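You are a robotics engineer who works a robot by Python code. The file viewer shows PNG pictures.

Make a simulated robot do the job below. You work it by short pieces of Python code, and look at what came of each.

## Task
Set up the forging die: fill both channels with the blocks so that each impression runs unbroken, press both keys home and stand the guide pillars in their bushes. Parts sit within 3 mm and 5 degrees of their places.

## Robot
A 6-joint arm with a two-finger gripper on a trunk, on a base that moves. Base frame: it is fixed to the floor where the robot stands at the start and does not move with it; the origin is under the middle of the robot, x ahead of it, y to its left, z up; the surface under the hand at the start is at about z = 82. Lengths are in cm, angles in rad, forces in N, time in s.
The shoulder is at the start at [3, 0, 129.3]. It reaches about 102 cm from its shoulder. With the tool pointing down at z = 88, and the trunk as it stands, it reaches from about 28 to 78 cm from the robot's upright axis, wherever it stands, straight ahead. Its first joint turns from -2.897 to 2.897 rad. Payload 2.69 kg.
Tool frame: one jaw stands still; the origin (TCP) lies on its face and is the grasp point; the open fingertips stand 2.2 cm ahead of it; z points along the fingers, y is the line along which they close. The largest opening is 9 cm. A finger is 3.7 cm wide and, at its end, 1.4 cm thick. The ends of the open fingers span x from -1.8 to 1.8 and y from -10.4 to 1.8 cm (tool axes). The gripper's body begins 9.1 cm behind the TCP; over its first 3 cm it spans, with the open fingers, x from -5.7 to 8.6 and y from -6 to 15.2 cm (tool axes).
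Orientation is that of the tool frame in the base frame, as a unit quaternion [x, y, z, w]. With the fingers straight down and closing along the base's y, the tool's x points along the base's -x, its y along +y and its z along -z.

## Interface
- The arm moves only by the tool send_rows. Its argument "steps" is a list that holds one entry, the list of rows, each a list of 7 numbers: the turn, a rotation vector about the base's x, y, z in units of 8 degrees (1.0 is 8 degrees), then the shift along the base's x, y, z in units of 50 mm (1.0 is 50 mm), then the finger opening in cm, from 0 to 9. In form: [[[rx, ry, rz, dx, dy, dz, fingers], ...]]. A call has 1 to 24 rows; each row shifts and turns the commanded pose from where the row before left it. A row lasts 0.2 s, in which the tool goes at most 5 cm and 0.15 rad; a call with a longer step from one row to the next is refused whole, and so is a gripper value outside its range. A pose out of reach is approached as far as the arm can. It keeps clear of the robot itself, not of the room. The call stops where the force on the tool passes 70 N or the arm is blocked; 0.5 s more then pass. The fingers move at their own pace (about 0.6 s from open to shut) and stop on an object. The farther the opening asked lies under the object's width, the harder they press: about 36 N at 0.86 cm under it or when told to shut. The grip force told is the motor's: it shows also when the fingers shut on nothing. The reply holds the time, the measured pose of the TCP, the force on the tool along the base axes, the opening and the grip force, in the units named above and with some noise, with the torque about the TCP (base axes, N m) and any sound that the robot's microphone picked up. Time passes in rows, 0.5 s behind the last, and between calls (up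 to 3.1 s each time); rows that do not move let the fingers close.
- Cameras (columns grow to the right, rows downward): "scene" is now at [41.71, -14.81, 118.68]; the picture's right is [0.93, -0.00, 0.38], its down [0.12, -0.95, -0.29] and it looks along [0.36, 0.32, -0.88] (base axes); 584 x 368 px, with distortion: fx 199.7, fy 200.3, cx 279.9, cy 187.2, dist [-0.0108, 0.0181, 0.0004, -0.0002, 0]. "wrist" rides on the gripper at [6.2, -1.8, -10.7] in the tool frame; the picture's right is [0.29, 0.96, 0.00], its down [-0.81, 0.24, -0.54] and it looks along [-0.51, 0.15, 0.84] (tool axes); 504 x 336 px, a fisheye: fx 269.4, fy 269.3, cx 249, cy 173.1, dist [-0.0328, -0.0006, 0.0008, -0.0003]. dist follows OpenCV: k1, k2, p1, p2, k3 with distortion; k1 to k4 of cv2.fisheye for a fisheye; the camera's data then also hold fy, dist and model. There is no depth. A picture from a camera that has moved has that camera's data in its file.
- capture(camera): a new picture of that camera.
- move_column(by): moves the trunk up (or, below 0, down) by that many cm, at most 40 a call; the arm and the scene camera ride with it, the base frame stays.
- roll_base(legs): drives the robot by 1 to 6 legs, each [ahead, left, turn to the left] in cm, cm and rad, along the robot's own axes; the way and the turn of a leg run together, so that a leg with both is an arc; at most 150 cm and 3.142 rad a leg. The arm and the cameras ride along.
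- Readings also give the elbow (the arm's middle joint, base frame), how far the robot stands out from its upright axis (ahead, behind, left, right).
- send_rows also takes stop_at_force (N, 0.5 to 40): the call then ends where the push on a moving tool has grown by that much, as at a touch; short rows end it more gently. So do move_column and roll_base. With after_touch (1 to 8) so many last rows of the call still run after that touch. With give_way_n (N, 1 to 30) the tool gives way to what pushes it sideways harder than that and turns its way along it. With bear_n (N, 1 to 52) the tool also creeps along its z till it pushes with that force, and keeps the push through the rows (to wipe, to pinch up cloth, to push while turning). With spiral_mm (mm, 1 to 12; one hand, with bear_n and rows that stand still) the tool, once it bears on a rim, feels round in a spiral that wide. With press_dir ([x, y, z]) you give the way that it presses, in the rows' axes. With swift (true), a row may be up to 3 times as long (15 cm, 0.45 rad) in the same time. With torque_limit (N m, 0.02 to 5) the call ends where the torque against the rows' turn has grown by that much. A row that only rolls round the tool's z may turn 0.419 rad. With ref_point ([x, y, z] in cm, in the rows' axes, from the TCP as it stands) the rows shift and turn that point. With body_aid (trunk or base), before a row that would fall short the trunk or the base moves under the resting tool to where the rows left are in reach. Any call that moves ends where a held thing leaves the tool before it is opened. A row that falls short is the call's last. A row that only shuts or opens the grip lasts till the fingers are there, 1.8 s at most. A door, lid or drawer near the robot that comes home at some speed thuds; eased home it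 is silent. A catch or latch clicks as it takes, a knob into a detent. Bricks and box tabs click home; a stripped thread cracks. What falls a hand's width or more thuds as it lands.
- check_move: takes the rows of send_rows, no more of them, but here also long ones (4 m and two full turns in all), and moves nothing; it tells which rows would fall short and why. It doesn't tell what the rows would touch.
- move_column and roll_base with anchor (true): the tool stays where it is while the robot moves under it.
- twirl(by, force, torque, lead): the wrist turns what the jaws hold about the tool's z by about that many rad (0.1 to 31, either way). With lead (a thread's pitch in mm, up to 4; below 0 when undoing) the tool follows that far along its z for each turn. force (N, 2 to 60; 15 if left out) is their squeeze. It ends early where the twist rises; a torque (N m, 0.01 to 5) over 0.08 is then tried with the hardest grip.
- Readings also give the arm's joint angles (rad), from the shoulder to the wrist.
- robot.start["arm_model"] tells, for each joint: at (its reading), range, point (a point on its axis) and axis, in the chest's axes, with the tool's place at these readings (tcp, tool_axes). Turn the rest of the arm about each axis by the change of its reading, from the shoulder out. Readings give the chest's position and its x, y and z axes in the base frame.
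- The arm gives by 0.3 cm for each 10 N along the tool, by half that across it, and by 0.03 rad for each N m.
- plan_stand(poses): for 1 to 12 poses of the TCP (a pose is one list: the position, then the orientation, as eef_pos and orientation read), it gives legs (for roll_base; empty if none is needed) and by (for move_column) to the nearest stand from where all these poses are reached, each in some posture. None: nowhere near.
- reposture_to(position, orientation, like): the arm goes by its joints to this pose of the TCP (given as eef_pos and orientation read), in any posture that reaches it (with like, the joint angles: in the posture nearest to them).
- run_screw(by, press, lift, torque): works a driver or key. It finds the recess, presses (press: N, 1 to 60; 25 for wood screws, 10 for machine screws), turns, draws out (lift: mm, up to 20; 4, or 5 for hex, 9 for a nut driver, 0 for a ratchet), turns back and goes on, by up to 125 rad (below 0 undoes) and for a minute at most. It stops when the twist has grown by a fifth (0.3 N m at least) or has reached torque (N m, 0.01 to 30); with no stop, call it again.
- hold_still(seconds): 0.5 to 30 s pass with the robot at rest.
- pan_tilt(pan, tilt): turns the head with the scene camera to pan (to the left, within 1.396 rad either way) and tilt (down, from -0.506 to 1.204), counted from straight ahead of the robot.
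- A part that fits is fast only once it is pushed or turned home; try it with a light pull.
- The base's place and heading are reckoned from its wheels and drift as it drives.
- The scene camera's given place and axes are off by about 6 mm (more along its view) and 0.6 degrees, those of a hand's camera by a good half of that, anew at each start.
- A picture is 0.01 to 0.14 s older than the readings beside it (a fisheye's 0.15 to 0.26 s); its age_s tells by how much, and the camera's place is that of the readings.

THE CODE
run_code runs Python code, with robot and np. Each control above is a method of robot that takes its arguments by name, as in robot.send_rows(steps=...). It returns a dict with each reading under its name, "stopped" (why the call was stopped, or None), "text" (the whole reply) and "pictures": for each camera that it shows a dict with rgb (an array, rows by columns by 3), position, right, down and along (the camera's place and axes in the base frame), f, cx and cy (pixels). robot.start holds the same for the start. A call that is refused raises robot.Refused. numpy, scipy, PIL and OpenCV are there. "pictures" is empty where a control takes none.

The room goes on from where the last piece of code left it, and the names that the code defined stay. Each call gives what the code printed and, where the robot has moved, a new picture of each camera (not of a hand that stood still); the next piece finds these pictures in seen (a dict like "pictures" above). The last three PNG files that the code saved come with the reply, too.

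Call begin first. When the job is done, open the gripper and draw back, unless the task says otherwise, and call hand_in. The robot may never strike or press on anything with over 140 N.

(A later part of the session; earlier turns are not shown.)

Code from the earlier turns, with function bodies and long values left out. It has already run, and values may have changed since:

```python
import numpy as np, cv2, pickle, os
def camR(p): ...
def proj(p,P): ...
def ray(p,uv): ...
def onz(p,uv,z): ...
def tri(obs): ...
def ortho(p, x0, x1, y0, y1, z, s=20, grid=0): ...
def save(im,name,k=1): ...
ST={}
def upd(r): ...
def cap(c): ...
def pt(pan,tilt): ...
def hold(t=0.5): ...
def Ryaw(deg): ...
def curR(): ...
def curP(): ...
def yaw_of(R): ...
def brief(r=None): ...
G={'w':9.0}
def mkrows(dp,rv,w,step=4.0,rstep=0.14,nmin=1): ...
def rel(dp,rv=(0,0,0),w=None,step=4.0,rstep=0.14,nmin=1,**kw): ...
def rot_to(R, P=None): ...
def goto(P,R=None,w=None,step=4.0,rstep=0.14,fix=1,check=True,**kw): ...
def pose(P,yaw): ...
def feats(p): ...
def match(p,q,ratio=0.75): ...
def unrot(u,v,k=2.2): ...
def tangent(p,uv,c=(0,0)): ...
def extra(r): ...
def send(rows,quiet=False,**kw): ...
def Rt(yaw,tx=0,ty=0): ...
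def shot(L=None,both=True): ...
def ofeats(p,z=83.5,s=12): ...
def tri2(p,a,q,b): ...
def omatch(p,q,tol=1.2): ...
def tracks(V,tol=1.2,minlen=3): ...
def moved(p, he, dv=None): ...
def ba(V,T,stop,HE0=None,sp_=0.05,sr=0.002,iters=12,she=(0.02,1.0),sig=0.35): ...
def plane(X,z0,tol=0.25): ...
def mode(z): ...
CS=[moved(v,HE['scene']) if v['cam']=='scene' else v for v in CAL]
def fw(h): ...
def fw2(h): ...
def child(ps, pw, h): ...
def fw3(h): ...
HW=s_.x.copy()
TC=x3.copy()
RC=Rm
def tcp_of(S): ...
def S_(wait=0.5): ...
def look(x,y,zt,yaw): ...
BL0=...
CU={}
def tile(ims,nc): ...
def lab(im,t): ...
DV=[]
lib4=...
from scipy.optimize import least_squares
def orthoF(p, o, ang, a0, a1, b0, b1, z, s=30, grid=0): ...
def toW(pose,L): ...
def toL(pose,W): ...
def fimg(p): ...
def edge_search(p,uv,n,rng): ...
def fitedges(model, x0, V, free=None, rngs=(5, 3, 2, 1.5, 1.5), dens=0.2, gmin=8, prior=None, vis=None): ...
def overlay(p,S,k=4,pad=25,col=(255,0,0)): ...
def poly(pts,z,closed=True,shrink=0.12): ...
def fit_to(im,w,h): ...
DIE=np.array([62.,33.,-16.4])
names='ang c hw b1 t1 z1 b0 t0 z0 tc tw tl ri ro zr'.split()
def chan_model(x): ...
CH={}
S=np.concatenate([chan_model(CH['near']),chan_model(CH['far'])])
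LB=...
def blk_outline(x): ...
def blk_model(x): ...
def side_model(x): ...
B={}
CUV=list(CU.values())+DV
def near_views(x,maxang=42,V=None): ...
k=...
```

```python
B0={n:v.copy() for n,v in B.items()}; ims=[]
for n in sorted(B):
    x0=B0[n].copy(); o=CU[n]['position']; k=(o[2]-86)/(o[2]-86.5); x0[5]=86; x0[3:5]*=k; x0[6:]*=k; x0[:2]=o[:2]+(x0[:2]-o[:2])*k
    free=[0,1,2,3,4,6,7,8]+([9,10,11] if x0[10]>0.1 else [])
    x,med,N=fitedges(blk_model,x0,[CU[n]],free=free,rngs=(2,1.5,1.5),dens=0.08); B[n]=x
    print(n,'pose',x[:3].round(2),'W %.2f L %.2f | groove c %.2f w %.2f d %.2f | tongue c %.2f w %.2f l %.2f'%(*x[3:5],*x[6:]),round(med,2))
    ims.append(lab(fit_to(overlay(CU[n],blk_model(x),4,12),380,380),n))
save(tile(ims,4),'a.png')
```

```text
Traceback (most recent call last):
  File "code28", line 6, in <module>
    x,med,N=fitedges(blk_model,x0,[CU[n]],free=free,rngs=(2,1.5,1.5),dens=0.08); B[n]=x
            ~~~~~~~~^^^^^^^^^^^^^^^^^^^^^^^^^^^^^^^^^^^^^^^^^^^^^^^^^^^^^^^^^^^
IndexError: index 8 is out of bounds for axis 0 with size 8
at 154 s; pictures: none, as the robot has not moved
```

```python
def blk_outline(x):
    _,_,_,W,L,z,gc,gw,gd,tc,tw,tl=x[:12]
    p=[(-W/2,L/2),(gc-gw/2,L/2),(gc-gw/2,L/2-gd),(gc+gw/2,L/2-gd),(gc+gw/2,L/2),(W/2,L/2),(W/2,-L/2)]
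    if tw!=0: p+=[(tc+tw/2,-L/2),(tc+tw/2,-L/2-tl),(tc-tw/2,-L/2-tl),(tc-tw/2,-L/2)]
    return p+[(-W/2,-L/2)]
ims=[]
for n in sorted(B):
    x0=B0[n].copy(); o=CU[n]['position']; k=(o[2]-86)/(o[2]-86.5); x0[5]=86; x0[3:5]*=k; x0[6:]*=k; x0[:2]=o[:2]+(x0[:2]-o[:2])*k
    free=[0,1,2,3,4,6,7,8]+([9,10,11] if x0[10]>0.1 else [])
    x,med,N=fitedges(blk_model,x0,[CU[n]],free=free,rngs=(2,1.5,1.5),dens=0.08,prior=[.3,.3,5]+[.2]*9); B[n]=x
    print(n,'pose',x[:3].round(2),'W %.2f L %.2f | groove c %.2f w %.2f d %.2f | tongue c %.2f w %.2f l %.2f'%(*x[3:5],*x[6:]),round(med,2),N)
    ims.append(lab(fit_to(overlay(CU[n],blk_model(x),4,12),380,380),n))
save(tile(ims,4),'a.png')
```

```text
A pose [ 38.16 -17.55  55.98] W 5.72 L 3.43 | groove c 1.46 w 0.89 d 0.77 | tongue c -1.52 w 1.10 l 0.91 0.07 247
B pose [ 45.7    0.27 -53.22] W 5.07 L 3.43 | groove c 0.50 w 0.82 d 0.79 | tongue c 1.50 w 1.09 l 0.82 0.06 229
C pose [57.64 -3.47 14.27] W 5.09 L 3.04 | groove c -0.46 w 1.26 d 0.80 | tongue c -1.45 w 0.68 l 0.81 0.07 218
D pose [ 66.5   -7.08 153.03] W 5.68 L 2.77 | groove c 1.41 w 1.52 d 0.78 | tongue c -0.52 w 0.67 l 0.79 0.08 226
E pose [  72.03    7.68 -176.38] W 5.16 L 2.84 | groove c 1.50 w 1.44 d 0.80 | tongue c -0.43 w 0.60 l 0.82 0.08 215
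F pose [  76.2    23.9  -178.55] W 5.06 L 3.06 | groove c 0.48 w 1.23 d 0.77 | tongue c 0.00 w 0.00 l 0.00 0.08 210
G pose [ 78.09  15.19 -97.75] W 5.67 L 3.63 | groove c -1.46 w 0.71 d 0.80 | tongue c 0.47 w 1.15 l 0.78 0.08 251
H pose [  81.16   33.07 -129.78] W 5.12 L 3.52 | groove c -0.53 w 0.76 d 0.75 | tongue c -1.50 w 1.11 l 0.82 0.08 233
I pose [  86.11    8.01 -157.74] W 5.04 L 3.41 | groove c -1.43 w 0.74 d 0.79 | tongue c 0.48 w 1.13 l 0.80 0.1 229
J pose [ 90.48  16.75 -22.94] W 5.68 L 3.17 | groove c -0.52 w 1.33 d 0.78 | tongue c -1.48 w 0.63 l 0.76 0.08 238
K pose [ 95.58   2.99 -64.81] W 5.08 L 3.63 | groove c 1.47 w 0.80 d 0.71 | tongue c -0.52 w 1.14 l 0.78 0.11 235
L pose [  92.44   -7.62 -168.75] W 5.65 L 3.33 | groove c 0.53 w 0.79 d 0.81 | tongue c 1.50 w 1.09 l 0.81 0.09 241
M pose [  96.35  -18.35 -173.39] W 5.74 L 3.65 | groove c -0.49 w 0.75 d 0.76 | tongue c 0.00 w 0.00 l 0.00 0.11 238
N pose [ 92.71 -26.65 -20.2 ] W 5.19 L 2.75 | groove c -1.49 w 1.30 d 0.79 | tongue c 1.49 w 0.62 l 0.89 0.05 214
O pose [  84.87  -21.91 -153.33] W 5.73 L 2.94 | groove c -1.55 w 1.30 d 0.76 | tongue c 0.41 w 0.65 l 0.79 0.08 233
P pose [  81.62  -30.64 -176.59] W 5.67 L 2.85 | groove c 0.50 w 1.32 d 0.80 | tongue c 1.47 w 0.61 l 0.79 0.12 230
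at 154 s; pictures: a.png
```

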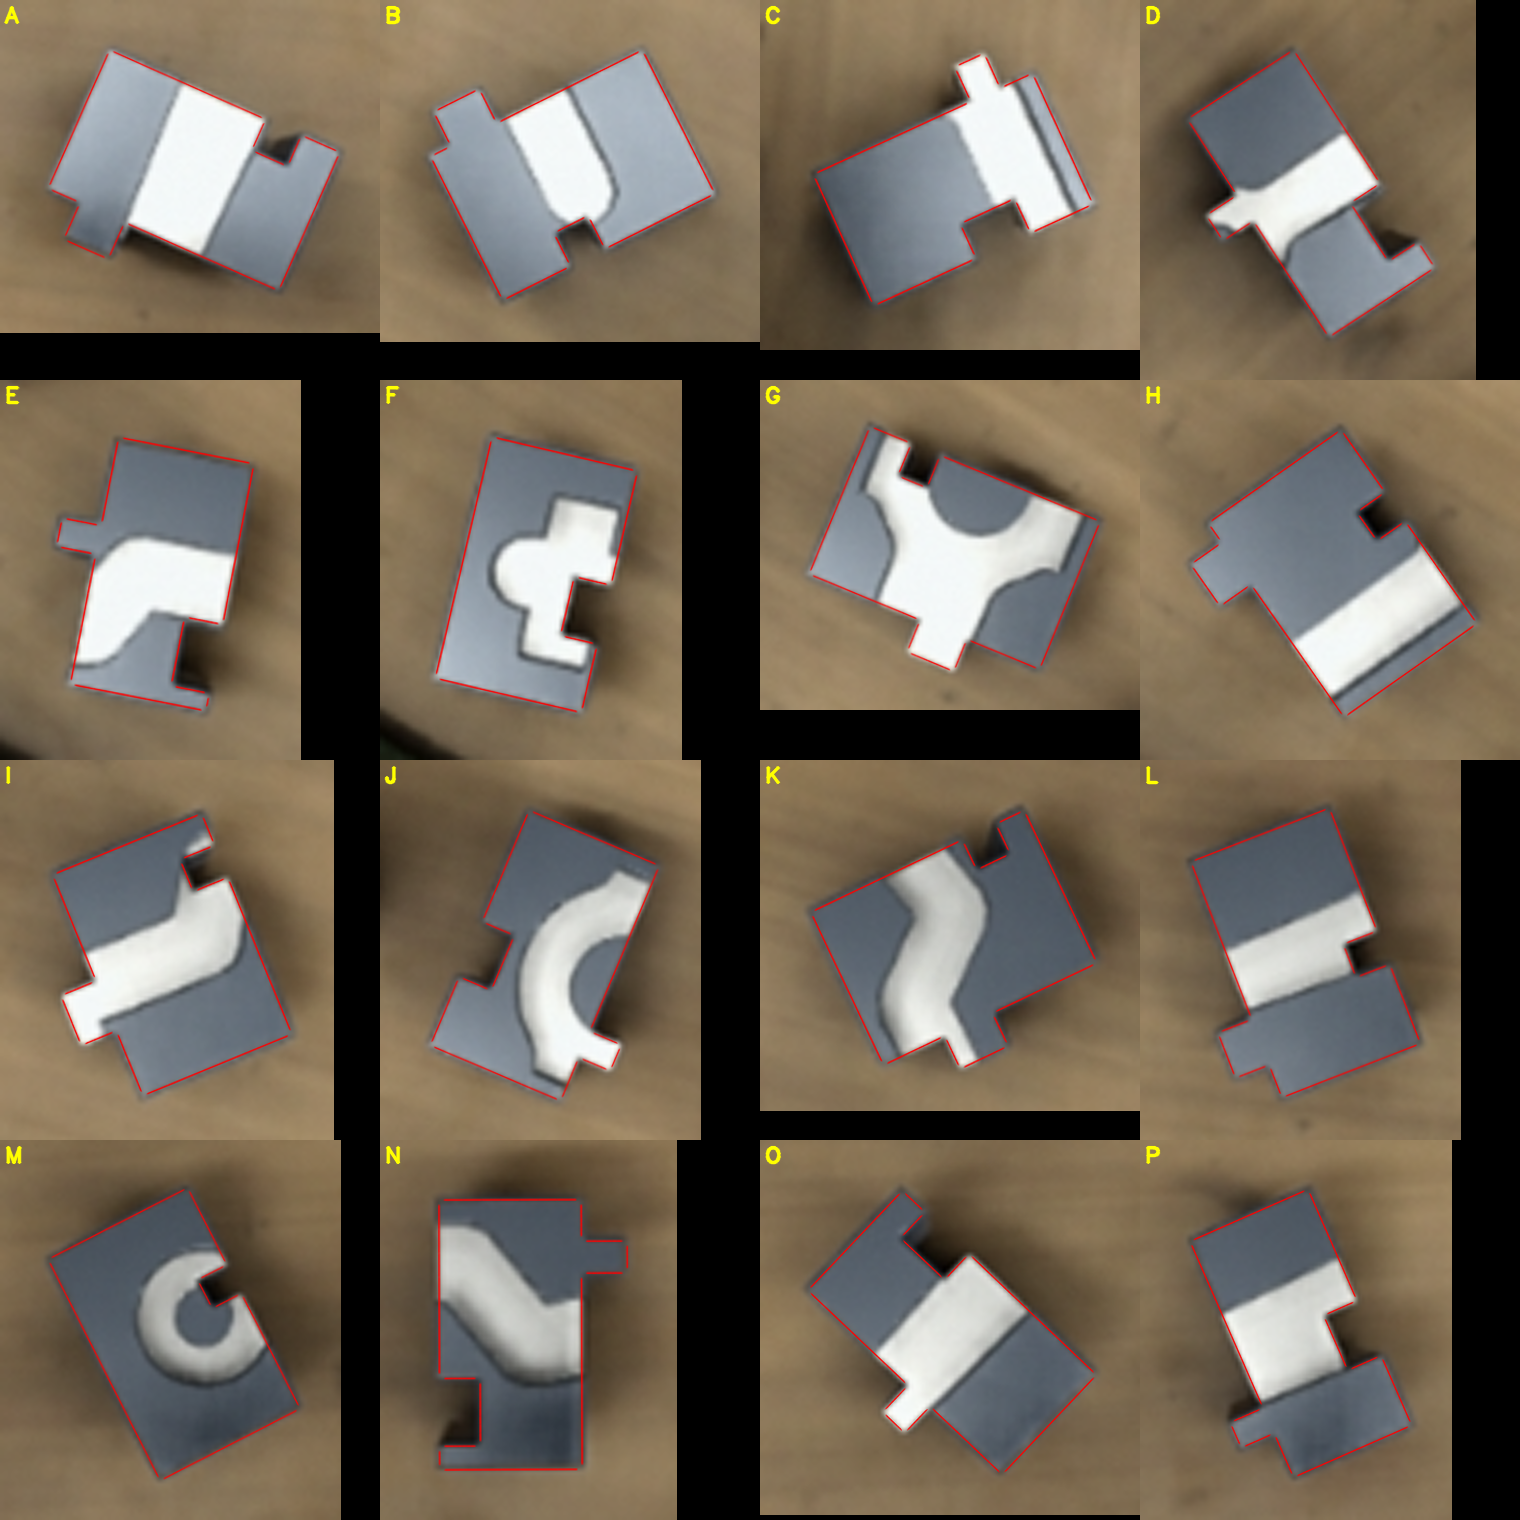

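```python
ORD={'near':'BEHNKCIF','far':'JGPAOLDM'}
rows=[]
for ch in ('far','near'):
    s=45; can=np.zeros((7*s,30*s,3),np.uint8); y=1.0
    for n in ORD[ch]:
        x=B[n]; L=x[4]+0.06
        im=orthoF(CU[n],x,x[2],-3.5,3.5,-L/2-1,L/2+1,85.8,s)
        m=np.zeros(im.shape[:2],np.uint8); xx=x.copy(); xx[4]=L
        cv2.fillPoly(m,[np.array([((L/2+1-b)*s,(3.5-a)*s) for a,b in blk_outline(xx)]).round().astype(np.int32)],1)
        c0=int(round((y-1)*s)); sub=can[:,c0:c0+im.shape[1]]; sub[m>0]=im[m>0]; cv2.putText(can,n,(int((y+L/2)*s)-8,20),0,0.7,(255,255,0),2); y+=L
    rows.append(can)
save(np.vstack(rows),'a.png')
ims=[]
for n in ('K1','K2'):
    for p in (CU['A'],CU['B'],CU['C'],CU['D'],CU['P'],CU['O'],CU['K1'],CU['K2'],CS[32],CS[30],CS[24]):
        uv=proj(p,np.array([*BL0[n],84.5]))
        if 30<uv[0]<554 and 25<uv[1]<343 and np.linalg.norm(p['position'][:2]-BL0[n])>3 and (np.array([*BL0[n],84.5])-p['position'])@p['along']>0:
            u,v=uv.astype(int); ims.append(lab(fit_to(p['rgb'][max(v-55,0):v+55,max(u-55,0):u+55],380,380),n))
save(tile(ims,4),'b.png')
```

```text
at 154 s; pictures: a.png, b.png
```

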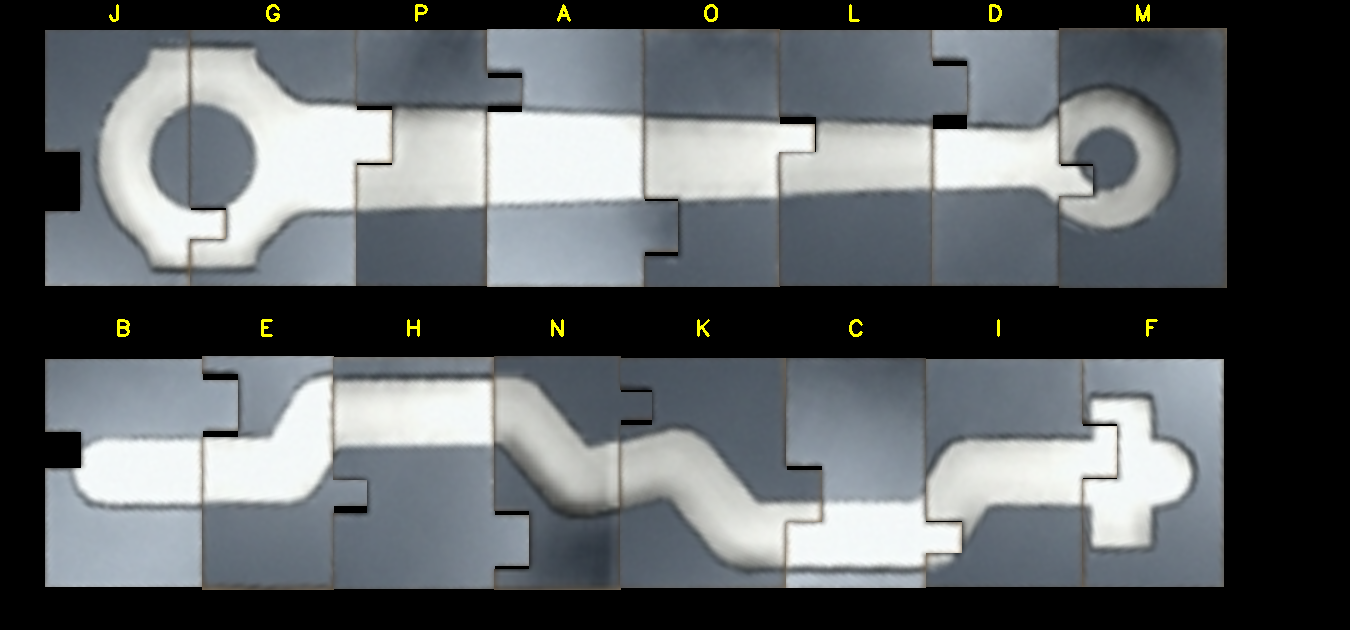

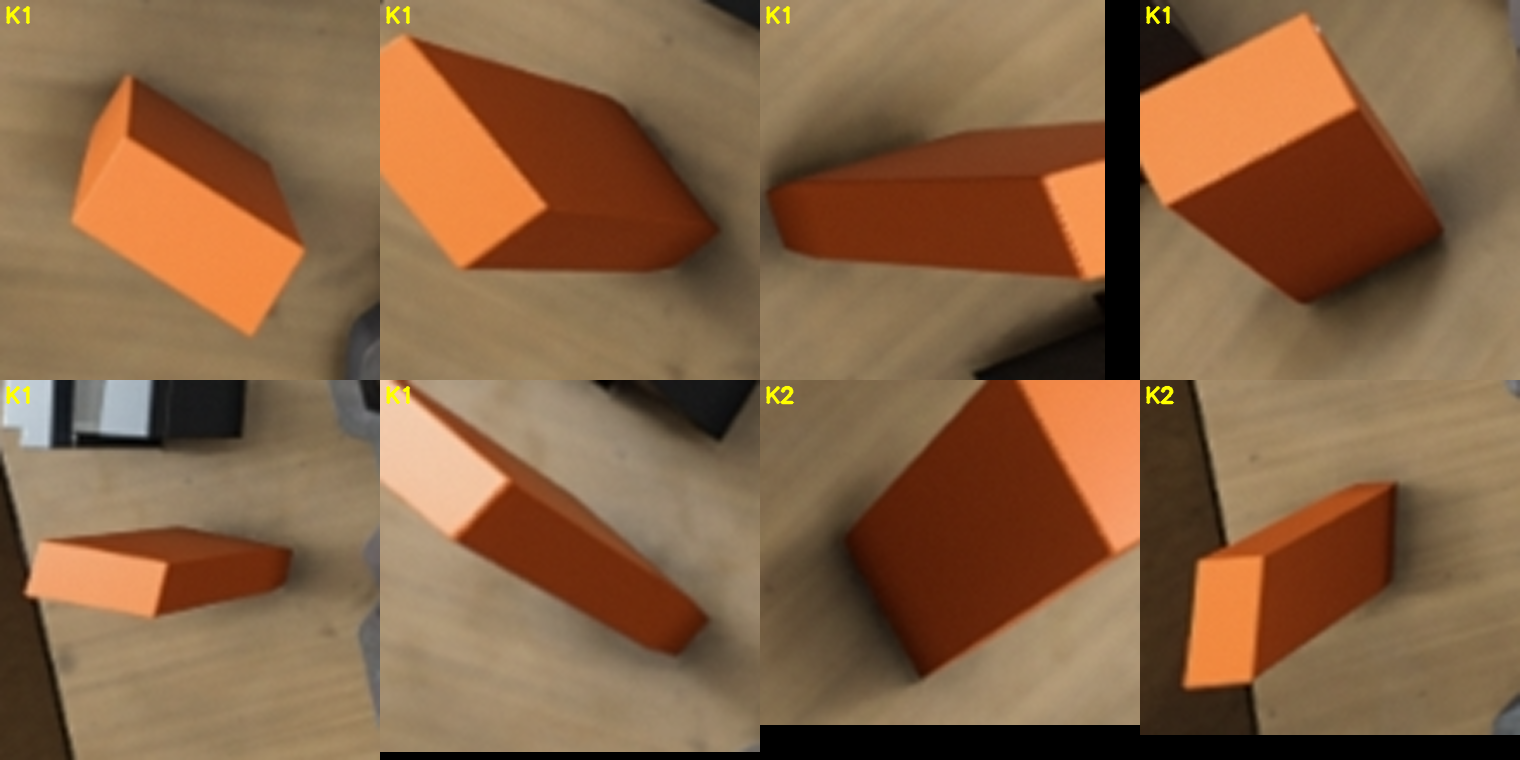

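```python
def key_model(x):
    W,L,z=x[3:6]; return toW(x,poly([(-W/2,L/2),(W/2,L/2),(W/2,-L/2),(-W/2,-L/2)],z))
KY={}
for n,x0,V in (('K1',[46.5,-19.5,42.5,4.9,2.3,87.7],[CU['K1'],CU['A'],CU['B'],CS[32]]),('K2',[60.4,-26.4,-30,4.9,2.3,87.7],[CU['K2'],CU['K1'],CU['D'],CU['P'],CS[32]])):
    best=None
    for z in (86.8,87.3,87.8,88.3):
        o=CU[n]['position']; k=(o[2]-z)/(o[2]-86.5); xx=np.array(x0,float); xx[3:6]=5.25*k,2.48*k,z
        xx,_,_=fitedges(key_model,xx,V[:1],free=range(5),rngs=(4,2,1.5))
        x,med,N=fitedges(key_model,xx,V,rngs=(4,3,2,1.5),prior=[1,1,10,1,1,1])
        print(n,x.round(2),round(med,2),N)
        if best is None or med/N<best[1]: best=(x,med/N)
    KY[n]=best[0]
def circ(c,r,z,n=24):
    a=np.linspace(0,2*np.pi,n,endpoint=False); return poly(np.c_[c[0]+r*np.cos(a),c[1]+r*np.sin(a)],z,shrink=0)
def bush_model(x): return np.concatenate([circ(x,x[2],x[4]),circ(x,x[3],x[4])])
BU={}
for n,c,V,r in (('near',onz(DV[0],(428/1.6,246/1.6),86),DV[:3],(1.8,1.15)),('far',onz(DV[7],((1405-934)/1.6,(906-589)/1.6),86),DV[5:],(2.05,1.35))):
    x,med,N=fitedges(bush_model,[c[0],c[1],*r,86],V,rngs=(3,2,1.5)); BU[n]=x; print(n,x.round(2),med,N)
save(tile([fit_to(overlay(DV[0],bush_model(BU['near']),8,8),500,500),fit_to(overlay(DV[2],bush_model(BU['near']),8,8),500,500),fit_to(overlay(DV[7],bush_model(BU['far']),8,8),500,500),
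  fit_to(overlay(CU['A'],key_model(KY['K1']),8,25),500,500),fit_to(overlay(CU['K1'],key_model(KY['K2']),8,25),500,500),fit_to(overlay(CU['K2'],key_model(KY['K2']),8,25),500,500)],3),'a.png')
```

```text
K1 [ 46.51 -19.19  47.69   4.98   2.37  87.55] 0.11 285
K1 [ 46.51 -19.19  47.71   4.98   2.37  87.55] 0.11 270
K1 [ 46.51 -19.19  47.7    4.98   2.37  87.55] 0.11 270
K1 [ 46.51 -19.19  47.72   4.98   2.37  87.55] 0.11 254
K2 [ 60.42 -26.44 -30.26   5.     2.37  87.57] 0.11 208
K2 [ 60.42 -26.44 -30.27   5.     2.37  87.57] 0.11 195
K2 [ 60.42 -26.44 -30.24   5.     2.37  87.57] 0.11 194
K2 [ 60.42 -26.44 -30.22   5.     2.37  87.56] 0.11 189
near [48.83 14.37  1.88  1.16 85.79] 0.1566435909296251 287
far [75.19 53.45  2.13  1.43 85.79] 0.10625446342722097 281
at 154 s; pictures: a.png
```

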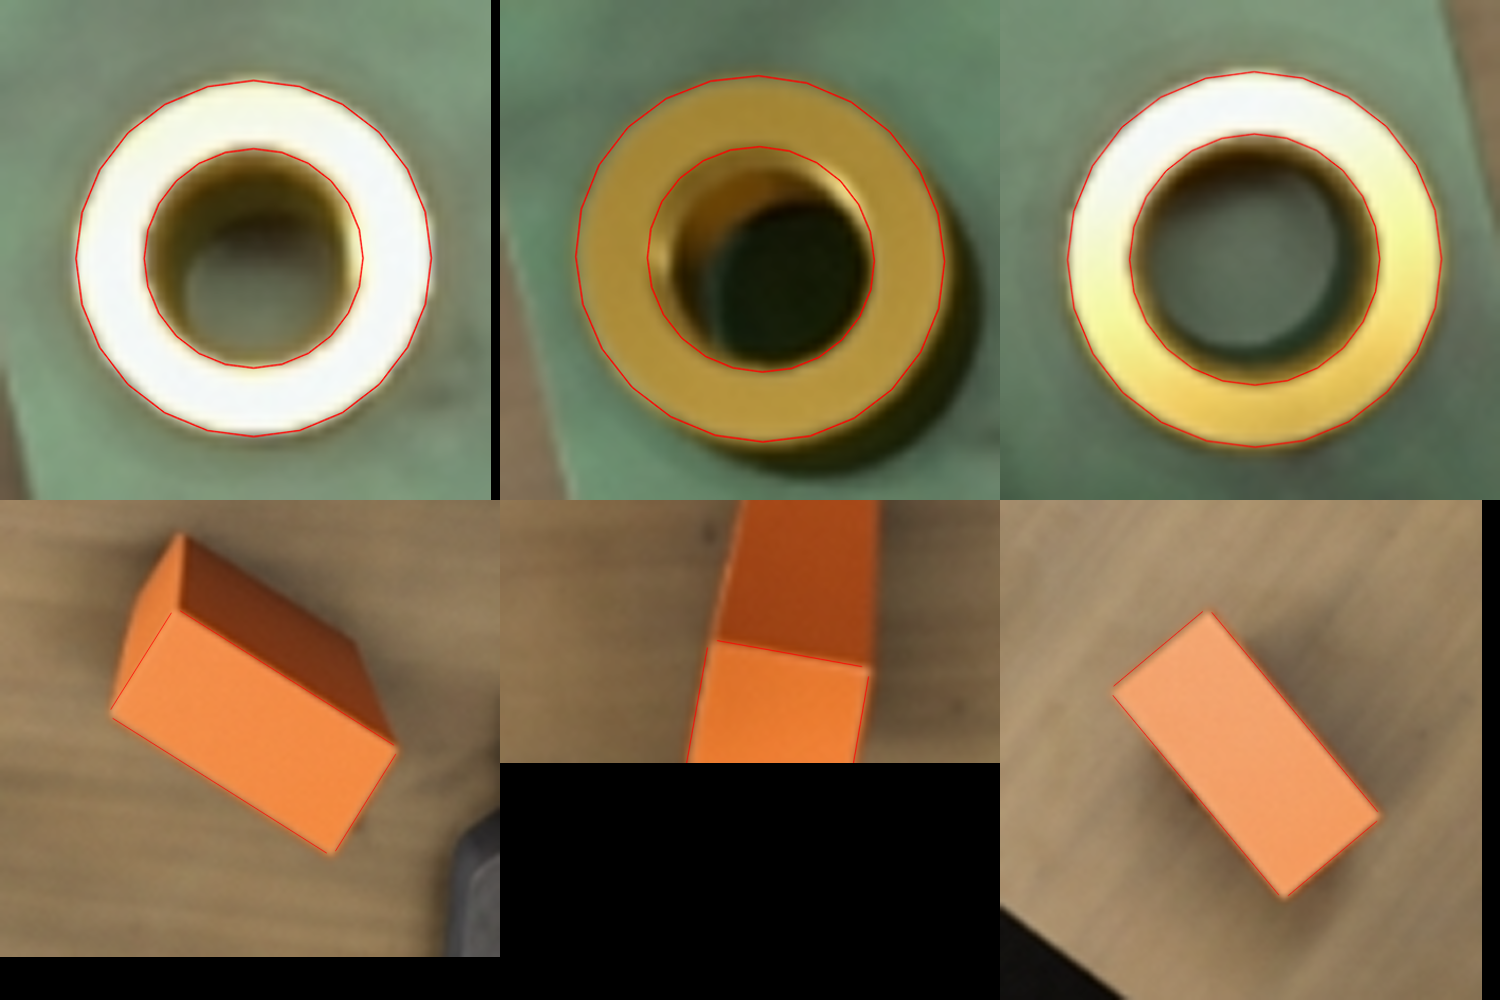

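```python
goto((75,45,100),60,fix=0)
GW={}
for w in (9,7,5.8,4,2,0):
    r=rel((0,0,0),w=w,nmin=2); hold(0.5); GW[w]=cap('wrist'); print(w,ST['width'],ST['grip_force'])
save(tile([lab(GW[w]['rgb'].copy(),str(w)) for w in GW],3),'a.png',1.25)
rel((0,0,0),w=7,nmin=2)
```

```text
9 9.0 0.1
7 6.99 0.0
5.8 5.82 0.1
4 4.01 0.0
2 2.0 0.1
0 0.0 27.5
at 165 s; pictures: scene, wrist, a.png
```

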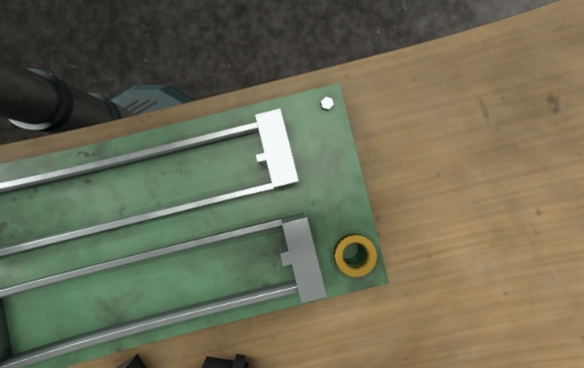

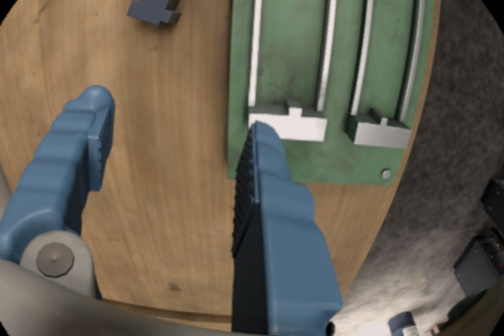

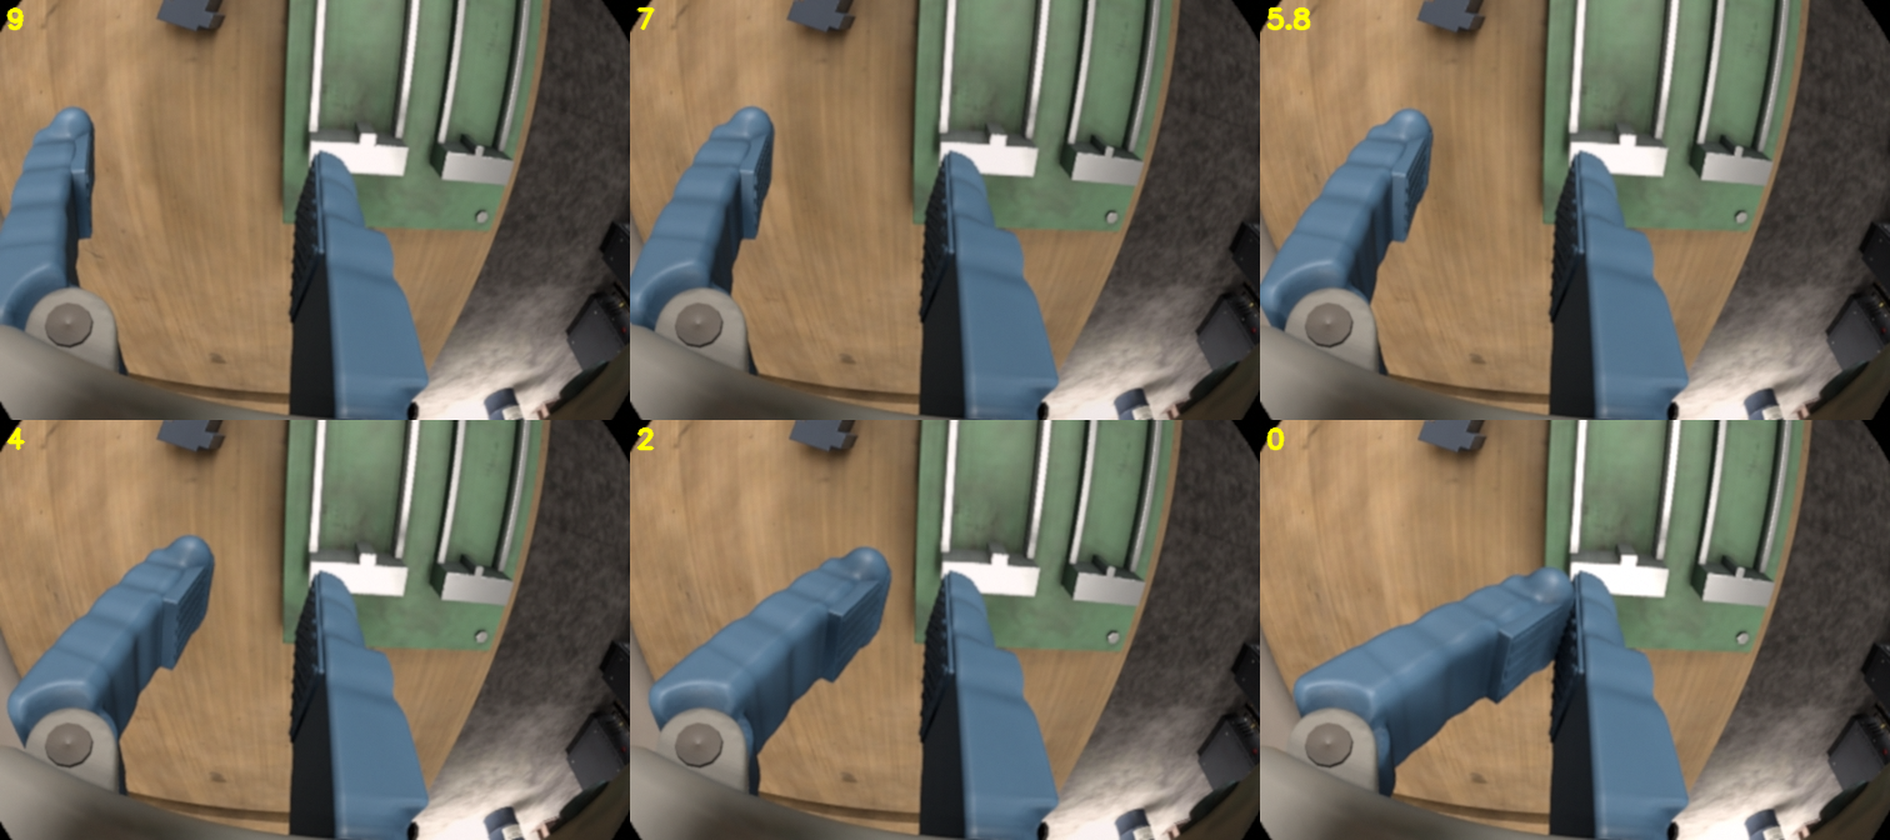

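```python
# wrist camera in the tool frame (via the scene camera's calibration)
Sfake=dict(position=-(RC.inv().as_matrix()@TC),right=RC.as_matrix()[0],down=RC.as_matrix()[1],along=RC.as_matrix()[2])
def Wtool(p): return child(Sfake,p,HW)
print({k:np.round(v,3) for k,v in Wtool(GW[9]).items() if k in('position','right','down','along')})
def orthoYZ(p,x,y0=-12,y1=4,z0=-7,z1=4,s=40):
    q=Wtool(p); ys=y0+(np.arange(int((y1-y0)*s))+.5)/s; zs=z0+(np.arange(int((z1-z0)*s))+.5)/s
    Z,Y=np.meshgrid(zs,ys,indexing='ij'); uv=proj(q,np.stack([np.full_like(Y,x),Y,Z],-1)).astype(np.float32)
    im=cv2.remap(p['rgb'],uv[...,0],uv[...,1],cv2.INTER_CUBIC)
    for z in range(int(z0)+1,int(z1)): im[int((z-z0)*s),::4]=(0,255,255); cv2.putText(im,str(z),(2,int((z-z0)*s)-2),0,0.4,(255,255,0),1)
    for y in range(int(y0)+1,int(y1)): im[::4,int((y-y0)*s)]=(0,255,255); cv2.putText(im,str(y),(int((y-y0)*s)+2,12),0,0.4,(255,255,0),1)
    return im
save(tile([orthoYZ(GW[w],1.3) for w in GW],3),'a.png')
save(tile([GW[w]['rgb'][70:280,20:340] for w in (9,5.8,2,0)],2),'b.png',2.8)
```

```text
{'position': array([  6.539,  -1.575, -11.254]), 'right': array([ 0.29 ,  0.957, -0.008]), 'down': array([-0.808,  0.24 , -0.538]), 'along': array([-0.513,  0.162,  0.843])}
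at 165 s; pictures: a.png, b.png
```

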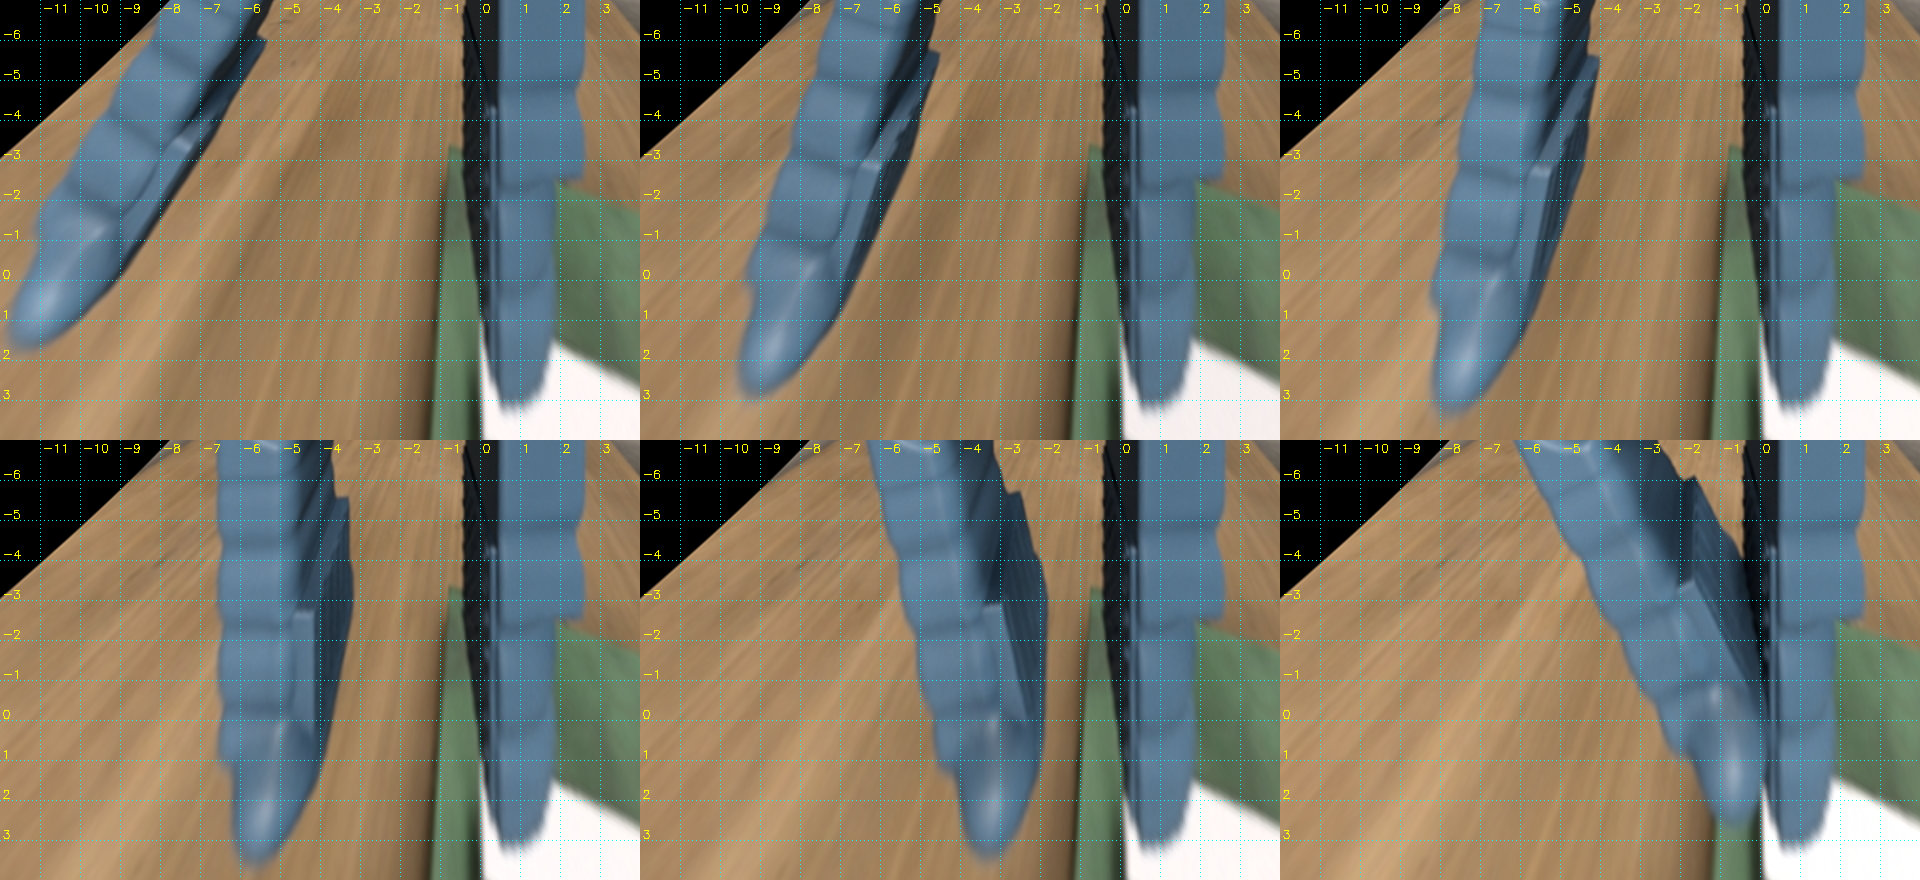

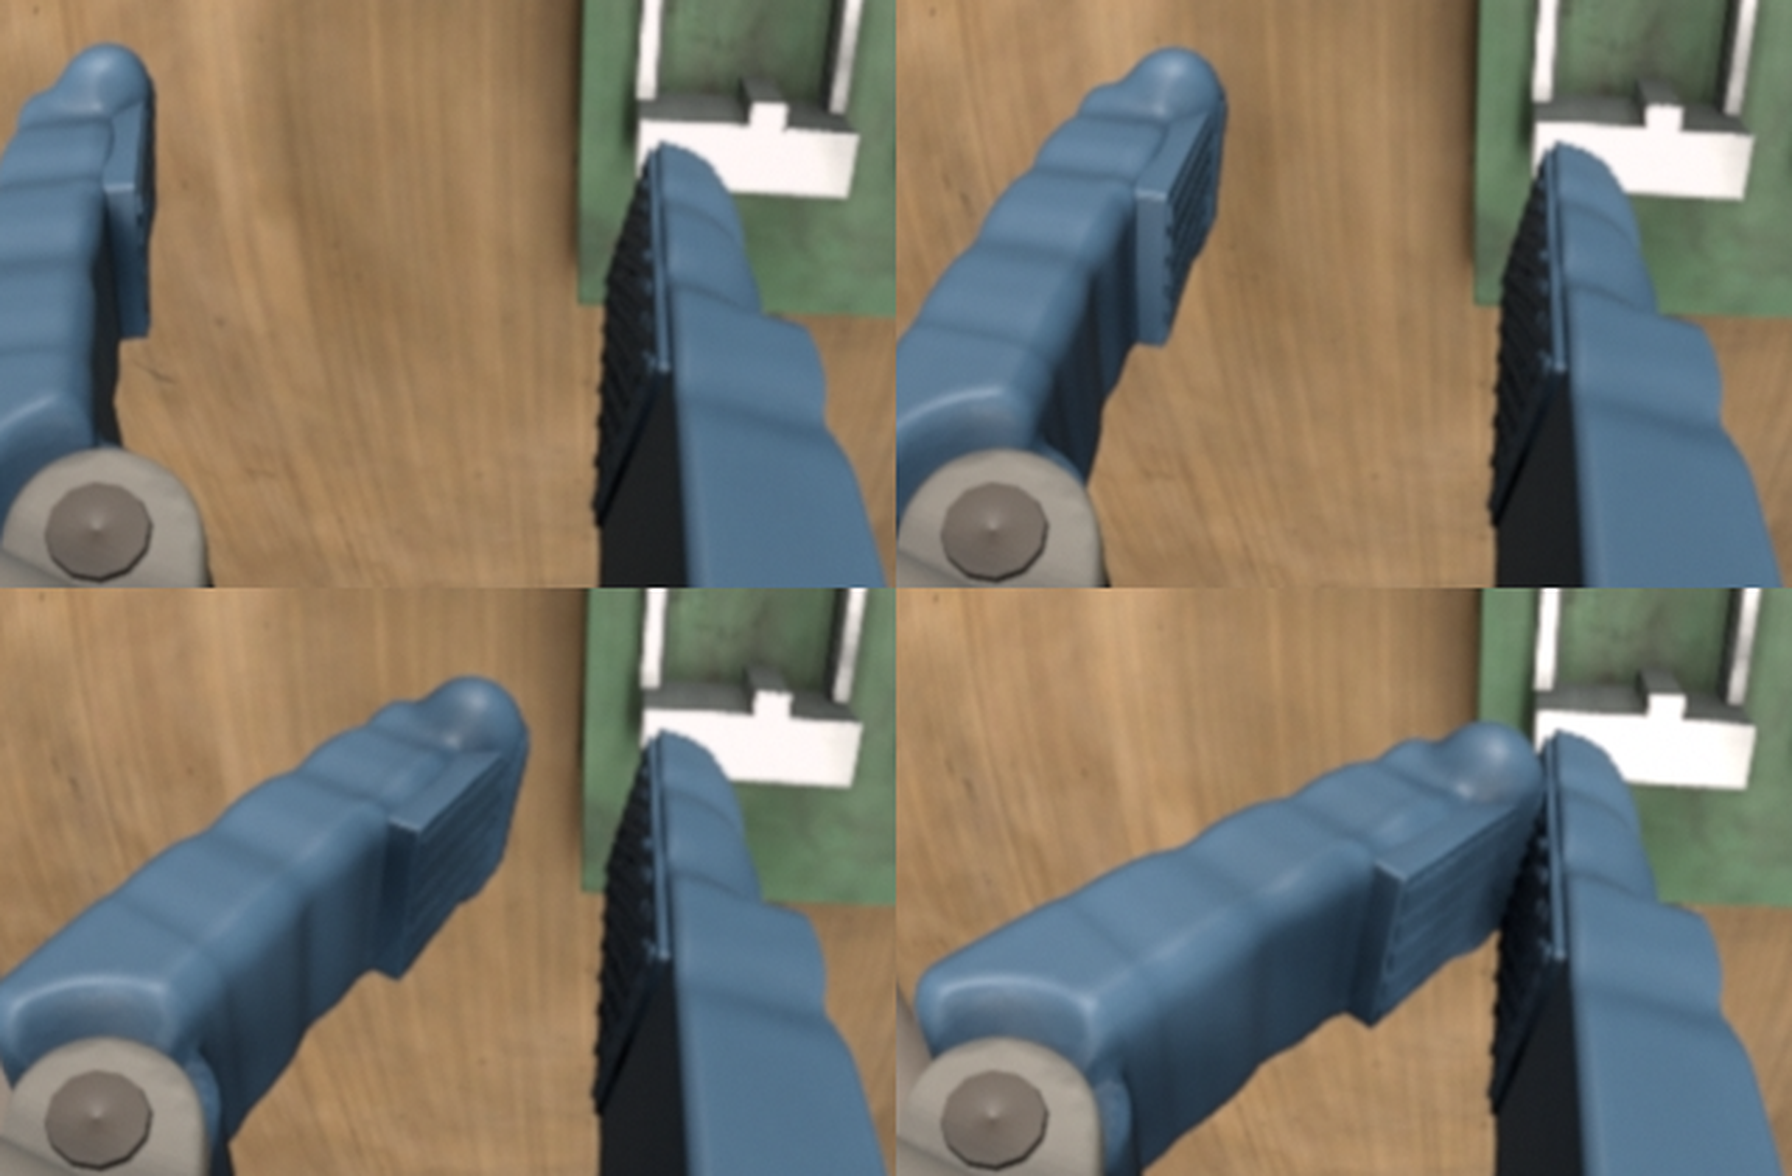

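```python
def tcp(wait=0.0):
    S=S_(wait); G['S']=S; return tcp_of(S)
def fine(P,R,tol=0.04,rtol=0.003,n=5,verbose=False,mask=(1,1,1),**kw):
    P=np.array(P,float); R=Ryaw(R) if np.isscalar(R) else R
    for i in range(n+1):
        p,r=tcp(); e=(P-p)*np.array(mask); rv=(R*r.inv()).as_rotvec()
        if verbose: print('  err',e.round(3),rv.round(4))
        if (np.abs(e).max()<tol and np.abs(rv).max()<rtol) or i==n: break
        if np.linalg.norm(e)>1.5 or np.linalg.norm(rv)>0.06: print('fine: far off',e,rv); break
        r=rel(e,rv,**kw)
        if r['stopped']: print('fine stopped',r['stopped']); break
    return e,rv
goto((72,40,99),-106.7,fix=0); fine((72,40,99),-106.7,verbose=True)
goto((66,30,97),-106.7,fix=0); fine((66,30,97),-106.7,verbose=True)
for i in range(3):
    rel((0,0,0)); print(tcp()[0].round(3),ST['eef_pos'])
DIE=np.array([62,33,-16.734])
def grasp_pose(x,side,gap=0.0,z=86.0,W=None,yl=None):
    W=x[3]+0.1 if W is None else W
    yl=x[4]/2+0.05-1.85-0.3 if yl is None else yl
    return toW(x,np.array([side*(W/2+gap),yl,z])), x[2]-90*side
def rect(x0,x1,y0,y1): return np.array([(x0,y0),(x1,y0),(x1,y1),(x0,y1)],float)
def dens(Pg,d=0.1): return np.concatenate([np.linspace(a,b,max(2,int(np.linalg.norm(b-a)/d))) for a,b in zip(Pg,np.roll(Pg,-1,0))])
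def pdist(Pa,Pb):
    a=Pa.astype(np.float32); b=Pb.astype(np.float32)
    return min(min(-cv2.pointPolygonTest(a,(float(q[0]),float(q[1])),True) for q in dens(Pb)),min(-cv2.pointPolygonTest(b,(float(q[0]),float(q[1])),True) for q in dens(Pa)))
PIL={'P1':np.array([51.5,6.9,1.0]),'P2':np.array([92.2,23.0,1.25])}
def ring(c): a=np.linspace(0,2*np.pi,16,endpoint=False); return np.c_[c[0]+c[2]*np.cos(a),c[1]+c[2]*np.sin(a)]
DONE=set()
def obstacles(skip):
    O={n:(toW(x,np.array(blk_outline(x))),86) for n,x in B.items() if n!=skip and n not in DONE}
    O.update({n:(toW(x,rect(-2.5,2.5,-1.2,1.2)),87.6) for n,x in KY.items() if n!=skip and n not in DONE})
    O.update({n:(ring(c),93.4) for n,c in PIL.items() if n!=skip and n not in DONE})
    O['die']=(toW(DIE,rect(-11.1,10.7,-24.5,26.5)),88.3); O['bench']=(toW((29.3,-28,-16.6),rect(-2,80,-40,0)),85.2)
    return O
def clear(P,yaw,w,skip):
    tp=(P[0],P[1],yaw+180)  # plan axes: x = tool x, y = -tool y
    parts={'fixed':(rect(-1.85,1.85,-2.0,0),2.2),'moving':(rect(-1.85,1.85,w,w+2.5),2.2),'upper':(rect(-2.6,2.6,-4.5,w+2.5),-2.4),'head':(rect(-6,6,-17,-5.5),-5),'body':(rect(-5.7,8.6,-15.2,6),-9.1)}
    out=[]
    for pn,(pg,zt) in parts.items():
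        for n,(og,zo) in obstacles(skip).items():
            if zo>P[2]-zt-0.5 and np.linalg.norm(og.mean(0)-P[:2])<60:
                d=pdist(toW(tp,pg),og)
                if d<1.5: out.append((pn,n,round(d,1)))
    return out
for n in ORD['near']+ORD['far']:
    for side in (1,-1):
        P,yw=grasp_pose(B[n],side,0.3); d=P[:2]-(17.5,10.2); j7=(np.degrees(np.arctan2(d[1],d[0]))-yw+180)%360-180
        print(n,side,P.round(1),'r %.1f j7 %.0f'%(np.linalg.norm(d),j7),clear(P,yw,B[n][3]+1.2,n))
```

```text
err [0.131 0.246 0.16 ] [0.0041 0.002  0.0047]
  err [ 0.045 -0.093 -0.112] [ 0.0052  0.0016 -0.0047]
  err [-0.032  0.037  0.092] [-0.0045 -0.0061 -0.0051]
  err [ 0.009 -0.009  0.015] [-0.001   0.0014  0.0038]
  err [ 0.008 -0.049 -0.045] [-0.0013  0.0015  0.0037]
  err [-0.031  0.036  0.005] [-0.0002  0.0002 -0.0061]
  err [-0.14  -0.018  0.071] [0.0011 0.0003 0.0024]
  err [-0.104 -0.042 -0.015] [ 0.0022 -0.0005  0.0025]
  err [0.067 0.006 0.023] [ 0.0022 -0.0007  0.0027]
  err [ 0.024  0.14  -0.064] [-0.0054  0.0009 -0.006 ]
  err [-0.009 -0.148 -0.003] [ 0.0045 -0.0028  0.0026]
  err [ 0.064  0.02  -0.076] [-0.0032 -0.0008  0.0035]
[65.953 30.004 97.067] [65.99, 30.01, 97.07]
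[65.951 30.01  97.059] [65.99, 30.01, 97.07]
[65.951 30.009 97.059] [65.99, 30.01, 97.07]
B 1 [47.1 -2.3 86. ] r 32.1 j7 120 []
B -1 [43.7  2.4 86. ] r 27.3 j7 -53 []
E 1 [69.1  8.2 86. ] r 51.6 j7 -96 [('fixed', 'die', 0.7), ('upper', 'die', -1.9), ('head', 'P1', -0.4)]
E -1 [74.9  8.5 86. ] r 57.4 j7 85 [('moving', 'die', -0.2), ('upper', 'die', -0.5)]
H 1 [79. 31. 86.] r 65.0 j7 -122 []
H -1 [82.8 35.5 86. ] r 70.0 j7 61 []
N 1 [ 95.2 -28.3  86. ] r 86.8 j7 84 [('moving', 'O', 1.3)]
N -1 [ 89.7 -26.3  86. ] r 80.9 j7 -97 []
K 1 [96.5  0.3 86. ] r 79.7 j7 148 []
K -1 [94.1  5.5 86. ] r 76.7 j7 -29 [('head', 'P2', -1.2)]
C 1 [60.6 -3.3 86. ] r 45.2 j7 58 [('fixed', 'D', 1.4)]
C -1 [55.  -4.7 86. ] r 40.3 j7 -126 [('moving', 'D', 0.7)]
I 1 [83.3  7.3 86. ] r 65.9 j7 -115 []
I -1 [88.6  9.5 86. ] r 71.1 j7 67 []
F 1 [73.3 24.4 86. ] r 57.6 j7 -77 [('fixed', 'die', 0.1), ('upper', 'die', -2.5)]
F -1 [79.1 24.5 86. ] r 63.2 j7 102 [('moving', 'die', -0.8), ('upper', 'die', -1.1), ('head', 'P2', -4.9)]
J 1 [93.2 15.  86. ] r 75.9 j7 117 []
J -1 [87.3 17.5 86. ] r 70.2 j7 -61 []
G 1 [77.4 12.1 86. ] r 59.9 j7 -170 [('fixed', 'E', 1.3), ('moving', 'F', 0.8)]
G -1 [78.2 18.4 86. ] r 61.3 j7 15 [('moving', 'E', 0.6)]
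P 1 [ 78.4 -30.2  86. ] r 73.1 j7 -127 []
P -1 [ 84.8 -29.8  86. ] r 78.2 j7 56 []
A 1 [ 40.3 -15.1  86. ] r 34.0 j7 -14 []
A -1 [ 36.7 -20.4  86. ] r 36.1 j7 156 []
O 1 [ 81.7 -22.8  86. ] r 72.2 j7 -144 []
O -1 [ 87.5 -19.9  86. ] r 76.2 j7 40 []
L 1 [89.2 -7.8 86. ] r 74.0 j7 -115 []
L -1 [95.5 -6.6 86. ] r 79.8 j7 67 []
D 1 [64. -5. 86.] r 48.9 j7 -81 [('fixed', 'C', 1.4), ('head', 'P1', -1.4)]
D -1 [69.7 -7.9 86. ] r 55.2 j7 98 [('moving', 'C', 0.4)]
M 1 [ 93.1 -18.4  86. ] r 80.9 j7 -117 []
M -1 [ 99.5 -17.7  86. ] r 86.6 j7 65 []
at 176 s; pictures: scene, wrist
```

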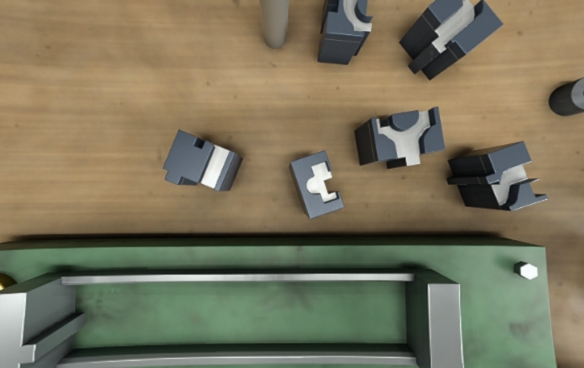

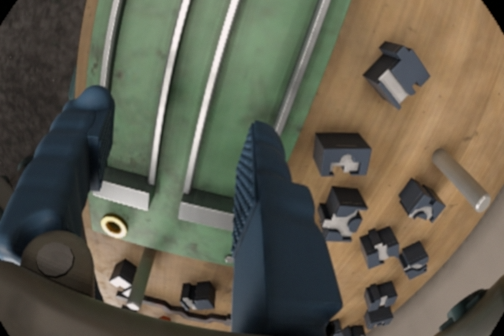

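```python
goto((70,10,108),-90,fix=0)
for R in (Rt(-90),Rt(-65),Rt(-115),Rt(-45),Rt(-135),Rt(-90,20,0),Rt(-90,40,0),Rt(-90,55,0)):
    P=(70,10,108)
    if R.as_matrix()[0,2]<-0.1: P=(62,10,108)
    r=goto(P,R,fix=0); hold(0.5)
    d=curR().as_matrix().T@np.array([1,0,0.]); print('dir in tool',d.round(2),'support',round(ST['stands out'][0]+ST['chest position'][0]-0.3-ST['eef_pos'][0],1),ST['stands out'],ST['eef_pos'])
goto((70,10,108),-90,fix=0)
```

```text
dir in tool [-0.01  1.   -0.  ] support 14.1 [66.6, 27.0, 27.0, 27.0] [69.91, 10.1, 107.95]
dir in tool [-0.42  0.91  0.  ] support 14.4 [66.9, 27.0, 27.0, 27.0] [69.96, 10.02, 108.01]
dir in tool [ 0.42  0.91 -0.  ] support 14.1 [66.7, 27.0, 27.0, 27.0] [70.04, 10.02, 107.96]
dir in tool [-0.7   0.71  0.  ] support 12.8 [65.6, 27.0, 27.0, 27.0] [70.23, 9.96, 107.96]
dir in tool [ 0.71  0.7  -0.  ] support 12.3 [64.8, 27.0, 27.0, 27.0] [69.95, 9.99, 108.02]
dir in tool [-0.    0.94 -0.34] support 16.9 [61.5, 27.0, 27.0, 27.0] [62.03, 9.96, 108.07]
dir in tool [-0.    0.77 -0.64] support 21.1 [65.5, 27.0, 27.0, 27.0] [61.88, 10.0, 107.92]
dir in tool [-0.    0.58 -0.82] support 25.1 [69.7, 27.0, 27.0, 27.0] [62.06, 10.01, 107.9]
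at 197 s; pictures: scene, wrist
```

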